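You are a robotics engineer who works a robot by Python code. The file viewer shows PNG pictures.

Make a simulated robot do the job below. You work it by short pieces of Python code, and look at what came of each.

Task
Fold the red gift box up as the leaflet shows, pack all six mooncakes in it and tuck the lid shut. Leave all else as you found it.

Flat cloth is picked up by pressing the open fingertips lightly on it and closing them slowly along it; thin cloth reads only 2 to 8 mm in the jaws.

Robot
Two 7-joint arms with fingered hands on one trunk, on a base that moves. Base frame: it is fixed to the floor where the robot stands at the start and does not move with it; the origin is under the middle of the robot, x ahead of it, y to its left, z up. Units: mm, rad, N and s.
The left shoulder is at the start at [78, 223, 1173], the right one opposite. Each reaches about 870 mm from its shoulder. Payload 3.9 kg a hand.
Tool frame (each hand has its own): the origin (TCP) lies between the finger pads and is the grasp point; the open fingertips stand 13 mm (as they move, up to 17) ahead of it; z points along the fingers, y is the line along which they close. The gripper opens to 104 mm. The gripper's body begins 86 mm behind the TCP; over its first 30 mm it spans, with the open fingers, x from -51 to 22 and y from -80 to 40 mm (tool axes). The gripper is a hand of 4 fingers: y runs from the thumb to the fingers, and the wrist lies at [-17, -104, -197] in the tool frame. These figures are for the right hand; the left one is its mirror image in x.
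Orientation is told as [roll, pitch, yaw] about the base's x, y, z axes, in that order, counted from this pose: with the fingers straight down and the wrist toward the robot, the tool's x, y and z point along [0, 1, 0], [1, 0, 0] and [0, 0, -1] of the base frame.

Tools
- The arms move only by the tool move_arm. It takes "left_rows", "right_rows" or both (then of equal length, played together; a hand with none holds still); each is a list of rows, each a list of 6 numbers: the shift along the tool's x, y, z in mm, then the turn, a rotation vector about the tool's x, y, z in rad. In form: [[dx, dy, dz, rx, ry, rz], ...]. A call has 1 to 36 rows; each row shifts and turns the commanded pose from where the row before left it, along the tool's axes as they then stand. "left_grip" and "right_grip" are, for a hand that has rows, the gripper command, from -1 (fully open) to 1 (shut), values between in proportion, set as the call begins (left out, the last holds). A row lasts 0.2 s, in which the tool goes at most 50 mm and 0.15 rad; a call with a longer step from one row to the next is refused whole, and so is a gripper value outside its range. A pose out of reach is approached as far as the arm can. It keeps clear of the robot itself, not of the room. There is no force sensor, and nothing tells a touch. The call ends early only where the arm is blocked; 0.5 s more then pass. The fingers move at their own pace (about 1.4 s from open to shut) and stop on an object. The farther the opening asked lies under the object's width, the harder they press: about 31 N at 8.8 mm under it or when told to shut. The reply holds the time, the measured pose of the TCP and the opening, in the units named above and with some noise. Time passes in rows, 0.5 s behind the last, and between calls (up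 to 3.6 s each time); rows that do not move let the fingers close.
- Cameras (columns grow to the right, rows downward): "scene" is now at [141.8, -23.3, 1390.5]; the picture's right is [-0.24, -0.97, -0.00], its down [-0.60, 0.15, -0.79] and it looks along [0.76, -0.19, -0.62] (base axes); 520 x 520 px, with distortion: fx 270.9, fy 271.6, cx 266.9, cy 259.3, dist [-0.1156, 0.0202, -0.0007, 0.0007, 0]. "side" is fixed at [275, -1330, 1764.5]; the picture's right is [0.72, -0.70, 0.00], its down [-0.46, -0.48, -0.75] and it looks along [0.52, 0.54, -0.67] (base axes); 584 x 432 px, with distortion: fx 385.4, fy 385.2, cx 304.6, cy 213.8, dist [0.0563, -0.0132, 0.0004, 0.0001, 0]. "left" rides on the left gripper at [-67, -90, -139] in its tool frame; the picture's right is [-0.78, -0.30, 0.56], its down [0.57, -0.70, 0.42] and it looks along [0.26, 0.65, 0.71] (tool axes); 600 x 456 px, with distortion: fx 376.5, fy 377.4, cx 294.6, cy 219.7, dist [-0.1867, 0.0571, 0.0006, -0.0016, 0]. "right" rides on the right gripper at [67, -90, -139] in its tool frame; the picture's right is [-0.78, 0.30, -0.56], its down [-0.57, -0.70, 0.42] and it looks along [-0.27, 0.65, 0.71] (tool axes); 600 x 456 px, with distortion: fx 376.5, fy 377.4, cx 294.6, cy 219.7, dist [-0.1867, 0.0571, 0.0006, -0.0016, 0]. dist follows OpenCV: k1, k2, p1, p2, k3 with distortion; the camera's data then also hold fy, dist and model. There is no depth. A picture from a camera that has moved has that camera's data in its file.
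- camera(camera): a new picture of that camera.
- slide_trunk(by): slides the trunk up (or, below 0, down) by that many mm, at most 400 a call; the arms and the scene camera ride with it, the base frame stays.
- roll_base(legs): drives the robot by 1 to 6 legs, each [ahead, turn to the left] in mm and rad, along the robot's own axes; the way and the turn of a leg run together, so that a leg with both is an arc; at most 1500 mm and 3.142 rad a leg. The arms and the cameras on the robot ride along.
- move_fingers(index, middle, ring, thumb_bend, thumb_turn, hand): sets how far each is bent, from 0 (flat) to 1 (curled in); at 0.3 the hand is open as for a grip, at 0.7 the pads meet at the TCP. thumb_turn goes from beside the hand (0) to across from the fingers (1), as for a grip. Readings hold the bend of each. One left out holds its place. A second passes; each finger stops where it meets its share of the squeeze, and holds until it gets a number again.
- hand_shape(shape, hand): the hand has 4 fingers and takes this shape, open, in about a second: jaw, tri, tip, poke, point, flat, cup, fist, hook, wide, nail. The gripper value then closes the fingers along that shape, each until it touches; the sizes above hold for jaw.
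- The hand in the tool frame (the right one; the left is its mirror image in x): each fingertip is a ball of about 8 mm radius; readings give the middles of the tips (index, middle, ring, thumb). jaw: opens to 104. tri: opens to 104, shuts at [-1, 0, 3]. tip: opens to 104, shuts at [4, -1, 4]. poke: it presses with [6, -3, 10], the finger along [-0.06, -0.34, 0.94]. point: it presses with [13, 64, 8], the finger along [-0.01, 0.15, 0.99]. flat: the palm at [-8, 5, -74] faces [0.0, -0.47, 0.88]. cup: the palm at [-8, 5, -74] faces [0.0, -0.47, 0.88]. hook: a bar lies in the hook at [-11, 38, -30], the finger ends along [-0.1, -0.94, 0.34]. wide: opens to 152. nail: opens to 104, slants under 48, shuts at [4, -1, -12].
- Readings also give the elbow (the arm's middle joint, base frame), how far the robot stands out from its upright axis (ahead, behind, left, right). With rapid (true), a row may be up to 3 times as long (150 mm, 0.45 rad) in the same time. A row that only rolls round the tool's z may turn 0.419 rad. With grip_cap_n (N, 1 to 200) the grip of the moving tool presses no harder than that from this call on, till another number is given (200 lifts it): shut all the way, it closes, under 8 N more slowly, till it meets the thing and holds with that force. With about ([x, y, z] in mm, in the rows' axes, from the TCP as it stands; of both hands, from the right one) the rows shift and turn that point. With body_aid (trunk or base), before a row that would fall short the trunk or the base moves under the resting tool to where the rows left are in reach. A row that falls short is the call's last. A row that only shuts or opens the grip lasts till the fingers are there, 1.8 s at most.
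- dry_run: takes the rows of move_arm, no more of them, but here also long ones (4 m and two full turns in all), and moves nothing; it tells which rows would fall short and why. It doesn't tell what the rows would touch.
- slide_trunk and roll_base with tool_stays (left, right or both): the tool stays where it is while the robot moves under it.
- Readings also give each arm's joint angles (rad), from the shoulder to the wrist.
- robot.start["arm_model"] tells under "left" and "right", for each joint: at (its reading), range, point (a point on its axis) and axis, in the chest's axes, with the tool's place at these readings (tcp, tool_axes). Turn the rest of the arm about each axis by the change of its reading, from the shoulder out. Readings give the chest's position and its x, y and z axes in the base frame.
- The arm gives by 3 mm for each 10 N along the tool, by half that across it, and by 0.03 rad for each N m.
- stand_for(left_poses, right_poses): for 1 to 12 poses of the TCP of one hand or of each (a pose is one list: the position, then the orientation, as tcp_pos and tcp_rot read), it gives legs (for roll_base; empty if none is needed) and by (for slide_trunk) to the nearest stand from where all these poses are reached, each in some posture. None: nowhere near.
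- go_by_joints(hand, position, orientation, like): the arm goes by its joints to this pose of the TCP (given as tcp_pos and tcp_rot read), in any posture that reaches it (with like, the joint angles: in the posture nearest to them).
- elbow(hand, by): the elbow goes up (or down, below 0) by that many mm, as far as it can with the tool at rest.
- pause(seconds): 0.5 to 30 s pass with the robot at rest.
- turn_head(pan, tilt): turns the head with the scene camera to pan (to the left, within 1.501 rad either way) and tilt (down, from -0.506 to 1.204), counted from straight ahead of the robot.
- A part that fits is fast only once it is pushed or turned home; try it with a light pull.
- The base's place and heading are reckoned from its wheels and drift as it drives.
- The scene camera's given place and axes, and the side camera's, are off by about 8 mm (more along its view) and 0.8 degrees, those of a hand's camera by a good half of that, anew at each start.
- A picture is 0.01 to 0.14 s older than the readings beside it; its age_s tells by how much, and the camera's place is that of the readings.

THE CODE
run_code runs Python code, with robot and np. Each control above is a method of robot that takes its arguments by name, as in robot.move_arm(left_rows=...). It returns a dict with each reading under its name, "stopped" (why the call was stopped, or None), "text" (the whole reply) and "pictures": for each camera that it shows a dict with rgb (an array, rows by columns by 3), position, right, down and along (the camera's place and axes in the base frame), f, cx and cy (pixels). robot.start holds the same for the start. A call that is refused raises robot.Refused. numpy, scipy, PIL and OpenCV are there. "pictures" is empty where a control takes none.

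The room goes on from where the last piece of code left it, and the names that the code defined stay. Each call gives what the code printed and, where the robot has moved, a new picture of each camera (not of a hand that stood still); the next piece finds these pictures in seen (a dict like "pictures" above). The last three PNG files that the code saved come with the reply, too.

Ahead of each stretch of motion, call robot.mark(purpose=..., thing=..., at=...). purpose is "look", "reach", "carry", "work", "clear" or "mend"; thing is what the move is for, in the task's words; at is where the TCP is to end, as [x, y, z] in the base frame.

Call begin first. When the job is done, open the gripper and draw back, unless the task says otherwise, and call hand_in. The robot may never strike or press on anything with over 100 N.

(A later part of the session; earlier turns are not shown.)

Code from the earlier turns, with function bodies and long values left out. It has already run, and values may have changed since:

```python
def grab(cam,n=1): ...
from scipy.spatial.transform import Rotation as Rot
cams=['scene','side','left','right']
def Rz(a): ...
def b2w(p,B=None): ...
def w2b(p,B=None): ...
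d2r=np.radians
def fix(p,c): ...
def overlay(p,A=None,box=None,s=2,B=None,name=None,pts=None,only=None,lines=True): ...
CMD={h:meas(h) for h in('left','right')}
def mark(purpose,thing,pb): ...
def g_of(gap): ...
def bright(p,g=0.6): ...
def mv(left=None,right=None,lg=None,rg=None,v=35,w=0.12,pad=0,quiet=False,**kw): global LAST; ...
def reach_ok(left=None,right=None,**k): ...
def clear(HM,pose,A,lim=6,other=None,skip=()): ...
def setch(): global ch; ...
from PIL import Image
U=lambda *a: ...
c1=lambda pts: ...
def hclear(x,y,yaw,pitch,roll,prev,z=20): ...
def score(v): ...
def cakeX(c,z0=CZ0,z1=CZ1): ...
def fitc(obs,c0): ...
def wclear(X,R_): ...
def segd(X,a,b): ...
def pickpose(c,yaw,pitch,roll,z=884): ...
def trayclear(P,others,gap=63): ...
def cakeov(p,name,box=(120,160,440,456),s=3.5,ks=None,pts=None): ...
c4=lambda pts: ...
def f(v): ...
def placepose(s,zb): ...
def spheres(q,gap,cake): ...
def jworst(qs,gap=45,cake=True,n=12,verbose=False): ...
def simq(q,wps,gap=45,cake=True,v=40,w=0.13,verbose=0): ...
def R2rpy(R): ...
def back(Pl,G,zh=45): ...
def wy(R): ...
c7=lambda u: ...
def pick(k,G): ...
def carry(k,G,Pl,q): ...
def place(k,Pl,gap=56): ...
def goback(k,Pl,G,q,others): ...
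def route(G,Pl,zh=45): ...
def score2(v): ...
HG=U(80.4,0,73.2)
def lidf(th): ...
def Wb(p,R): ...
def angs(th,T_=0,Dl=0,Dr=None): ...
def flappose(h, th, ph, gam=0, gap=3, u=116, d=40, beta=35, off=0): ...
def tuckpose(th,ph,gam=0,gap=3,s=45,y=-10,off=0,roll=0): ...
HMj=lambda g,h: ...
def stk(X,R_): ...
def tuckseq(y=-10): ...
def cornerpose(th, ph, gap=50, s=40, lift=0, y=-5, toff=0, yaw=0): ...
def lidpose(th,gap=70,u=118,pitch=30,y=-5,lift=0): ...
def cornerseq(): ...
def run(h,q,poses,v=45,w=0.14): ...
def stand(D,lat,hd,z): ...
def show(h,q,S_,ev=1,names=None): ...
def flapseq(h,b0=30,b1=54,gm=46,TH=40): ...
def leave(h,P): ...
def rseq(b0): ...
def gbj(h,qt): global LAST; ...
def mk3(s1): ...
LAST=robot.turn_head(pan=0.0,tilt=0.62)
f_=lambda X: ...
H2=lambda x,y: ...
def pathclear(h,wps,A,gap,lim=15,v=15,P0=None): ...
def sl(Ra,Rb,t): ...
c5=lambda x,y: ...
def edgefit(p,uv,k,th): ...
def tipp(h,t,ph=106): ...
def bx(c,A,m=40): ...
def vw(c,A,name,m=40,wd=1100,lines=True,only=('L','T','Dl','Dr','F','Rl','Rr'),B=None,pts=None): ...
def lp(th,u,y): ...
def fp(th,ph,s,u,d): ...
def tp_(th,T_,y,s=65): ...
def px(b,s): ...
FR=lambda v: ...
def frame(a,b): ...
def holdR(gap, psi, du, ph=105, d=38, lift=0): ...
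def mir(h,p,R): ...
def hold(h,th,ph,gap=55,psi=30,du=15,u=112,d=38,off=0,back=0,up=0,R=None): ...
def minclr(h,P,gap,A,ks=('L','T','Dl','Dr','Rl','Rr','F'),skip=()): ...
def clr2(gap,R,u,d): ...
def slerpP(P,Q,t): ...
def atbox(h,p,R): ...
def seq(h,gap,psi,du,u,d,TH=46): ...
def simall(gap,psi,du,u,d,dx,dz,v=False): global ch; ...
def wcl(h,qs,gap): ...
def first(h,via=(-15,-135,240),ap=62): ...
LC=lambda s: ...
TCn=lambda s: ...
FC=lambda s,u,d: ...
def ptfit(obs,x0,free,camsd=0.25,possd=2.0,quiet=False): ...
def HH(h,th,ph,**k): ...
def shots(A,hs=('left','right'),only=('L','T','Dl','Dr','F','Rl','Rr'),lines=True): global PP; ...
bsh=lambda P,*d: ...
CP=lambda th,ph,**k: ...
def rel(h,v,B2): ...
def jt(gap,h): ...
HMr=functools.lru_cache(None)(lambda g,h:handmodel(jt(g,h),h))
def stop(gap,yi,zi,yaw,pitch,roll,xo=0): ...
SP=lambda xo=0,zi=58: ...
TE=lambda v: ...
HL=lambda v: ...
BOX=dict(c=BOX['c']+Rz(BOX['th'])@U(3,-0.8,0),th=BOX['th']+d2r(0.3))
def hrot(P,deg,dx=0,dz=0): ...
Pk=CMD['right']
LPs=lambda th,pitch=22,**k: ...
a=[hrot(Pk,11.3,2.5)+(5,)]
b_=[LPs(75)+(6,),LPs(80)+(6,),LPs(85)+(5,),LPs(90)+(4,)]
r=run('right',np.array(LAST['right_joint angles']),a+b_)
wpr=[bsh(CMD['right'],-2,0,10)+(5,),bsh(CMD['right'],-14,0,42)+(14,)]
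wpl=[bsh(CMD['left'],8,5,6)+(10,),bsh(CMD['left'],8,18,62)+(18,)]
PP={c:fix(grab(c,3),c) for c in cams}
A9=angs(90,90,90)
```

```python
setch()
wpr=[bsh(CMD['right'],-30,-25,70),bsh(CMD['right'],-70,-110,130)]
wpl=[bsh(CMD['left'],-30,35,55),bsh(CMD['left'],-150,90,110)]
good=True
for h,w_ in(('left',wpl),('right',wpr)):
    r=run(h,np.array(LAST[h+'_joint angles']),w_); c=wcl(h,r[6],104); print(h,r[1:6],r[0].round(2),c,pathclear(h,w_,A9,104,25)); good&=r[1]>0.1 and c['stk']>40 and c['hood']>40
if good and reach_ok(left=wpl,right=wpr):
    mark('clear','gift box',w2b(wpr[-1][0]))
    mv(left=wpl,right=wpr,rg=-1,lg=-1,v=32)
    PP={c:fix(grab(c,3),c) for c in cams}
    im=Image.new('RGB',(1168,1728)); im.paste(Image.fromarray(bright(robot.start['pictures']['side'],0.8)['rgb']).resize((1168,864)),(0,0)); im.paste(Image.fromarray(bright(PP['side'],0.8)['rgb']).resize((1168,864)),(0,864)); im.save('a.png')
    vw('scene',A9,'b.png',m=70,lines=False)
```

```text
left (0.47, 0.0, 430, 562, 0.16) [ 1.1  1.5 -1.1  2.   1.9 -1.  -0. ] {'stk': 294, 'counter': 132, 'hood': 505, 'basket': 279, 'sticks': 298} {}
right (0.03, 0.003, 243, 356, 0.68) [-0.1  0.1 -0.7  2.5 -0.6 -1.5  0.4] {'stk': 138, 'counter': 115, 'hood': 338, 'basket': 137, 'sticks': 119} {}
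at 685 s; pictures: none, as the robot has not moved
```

```python
for d1,d2 in(((-5,-25,70),(-10,-120,135)),((0,-15,70),(5,-90,140)),((-15,-10,70),(-25,-40,140))):
    wpr=[bsh(CMD['right'],*d1),bsh(CMD['right'],*d2)]
    r=run('right',np.array(LAST['right_joint angles']),wpr); c=wcl('right',r[6],104); print(r[1:6],r[0].round(2),c)
    if r[1]>0.15 and c['stk']>50 and c['hood']>60 and reach_ok(left=wpl,right=wpr):
        mark('clear','gift box',w2b(wpr[-1][0]))
        mv(left=wpl,right=wpr,rg=-1,lg=-1,v=32)
        PP={c:fix(grab(c,3),c) for c in cams}
        im=Image.new('RGB',(1168,1728)); im.paste(Image.fromarray(bright(robot.start['pictures']['side'],0.8)['rgb']).resize((1168,864)),(0,0)); im.paste(Image.fromarray(bright(PP['side'],0.8)['rgb']).resize((1168,864)),(0,864)); im.save('a.png')
        vw('scene',A9,'b.png',m=70,lines=False); break
```

```text
(0.09, 0.0, 286, 365, 0.11) [ 0.4  0.7 -0.7  2.4 -0.1 -1.5  1. ] {'stk': 127, 'counter': 115, 'hood': 301, 'basket': 138, 'sticks': 111}
(0.18, 0.0, 308, 369, 0.09) [ 0.5  0.6 -0.8  2.3 -0.1 -1.6  1. ] {'stk': 149, 'counter': 115, 'hood': 298, 'basket': 142, 'sticks': 125}
left tcp [-85.2 210.  239.1] err [1.3 2.3 0.5] [ 0.2  0.1 -0.9] gap 103.1 tips [[-56.2, 160.4, 230.8], [-38.9, 172.9, 224.4], [-21.5, 189.7, 222.6], [-125.2, 255.0, 246.1]] elbow [-398.  477.  475.]
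right tcp [-76.7 -89.5 252.5] err [ 2.4  0.5 -0.5] [-0.2 -0.4  0.2] gap 103.8 tips [[-20.3, -77.3, 271.9], [-20.6, -100.1, 271.2], [-20.7, -123.9, 274.2], [-133.1, -89.3, 229.0]] elbow [-387. -373.  218.]
at 688 s; pictures: scene, right, left, side, a.png, b.png
```

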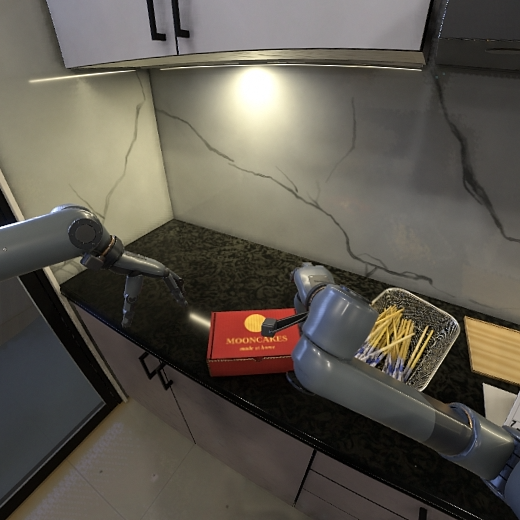

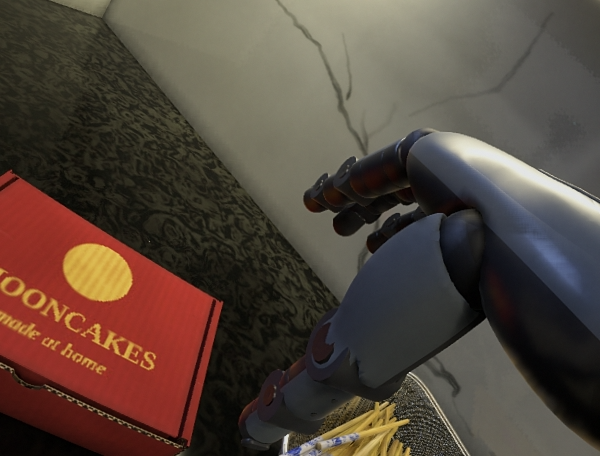

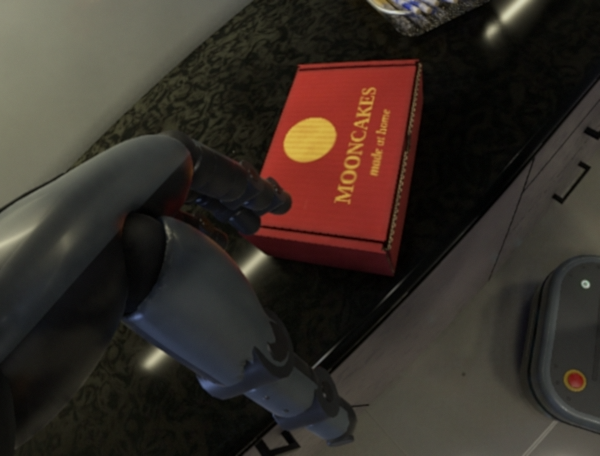

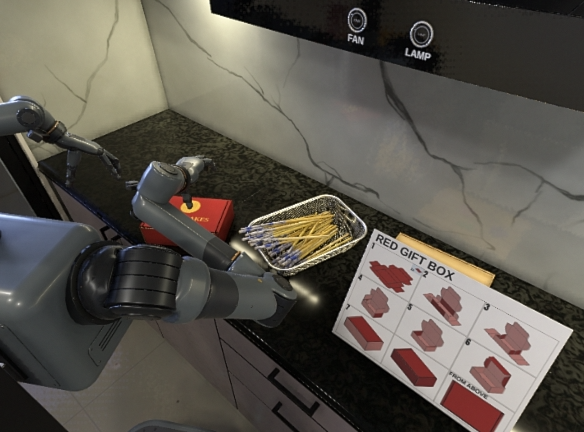

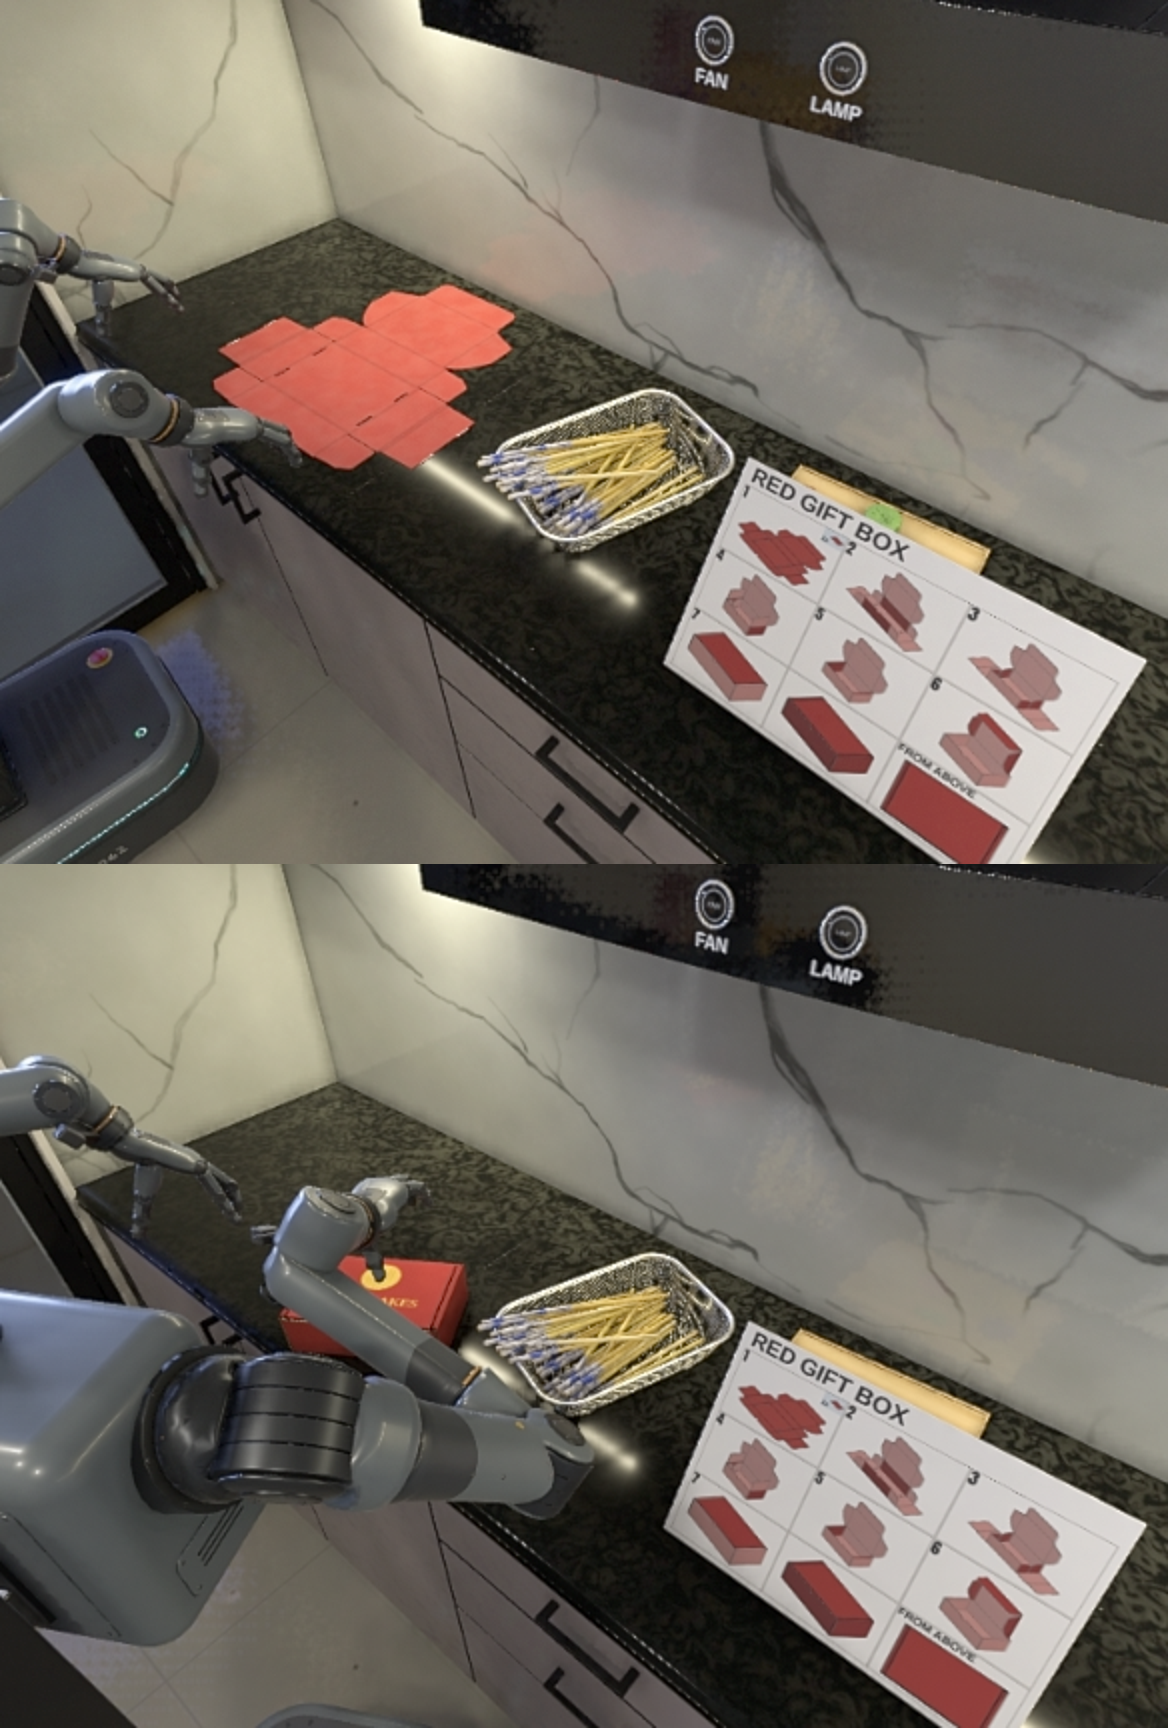

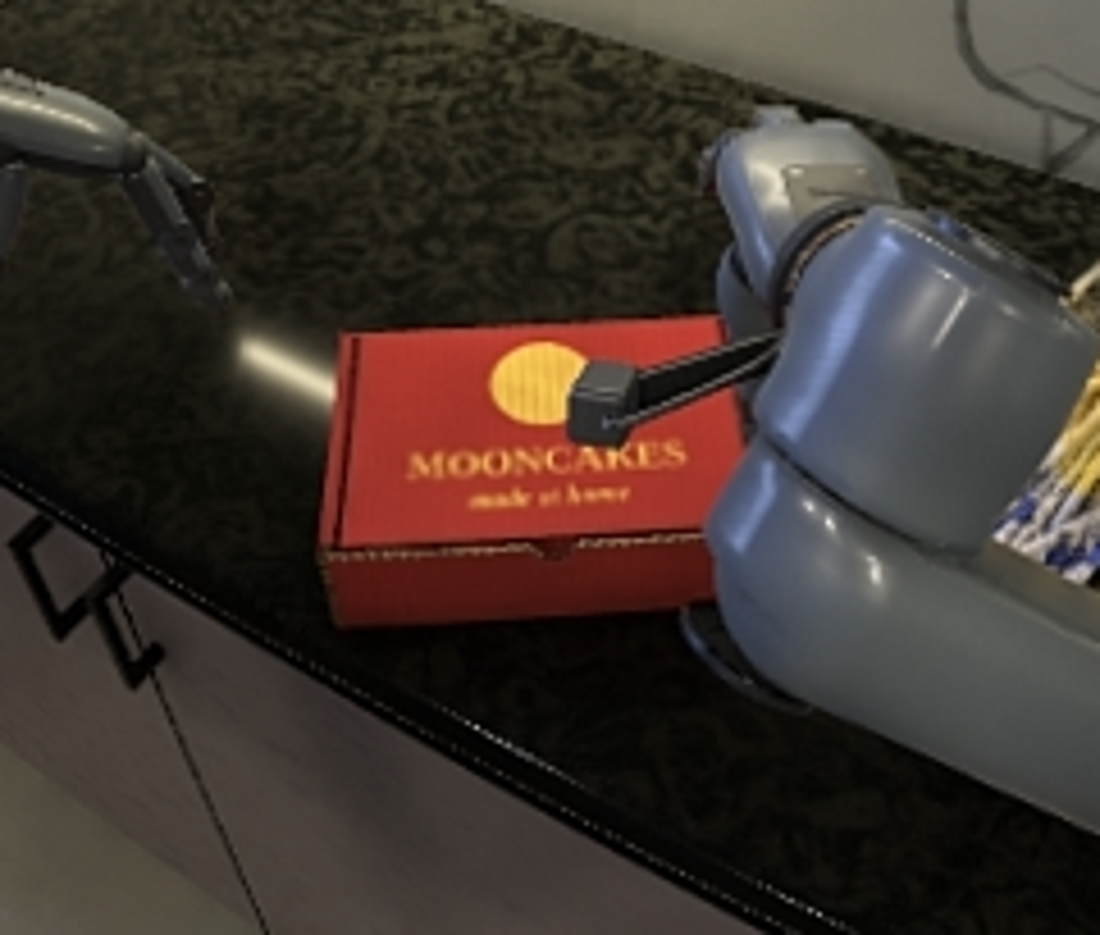

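Request:
hand_in()

```text
Handed in.
```

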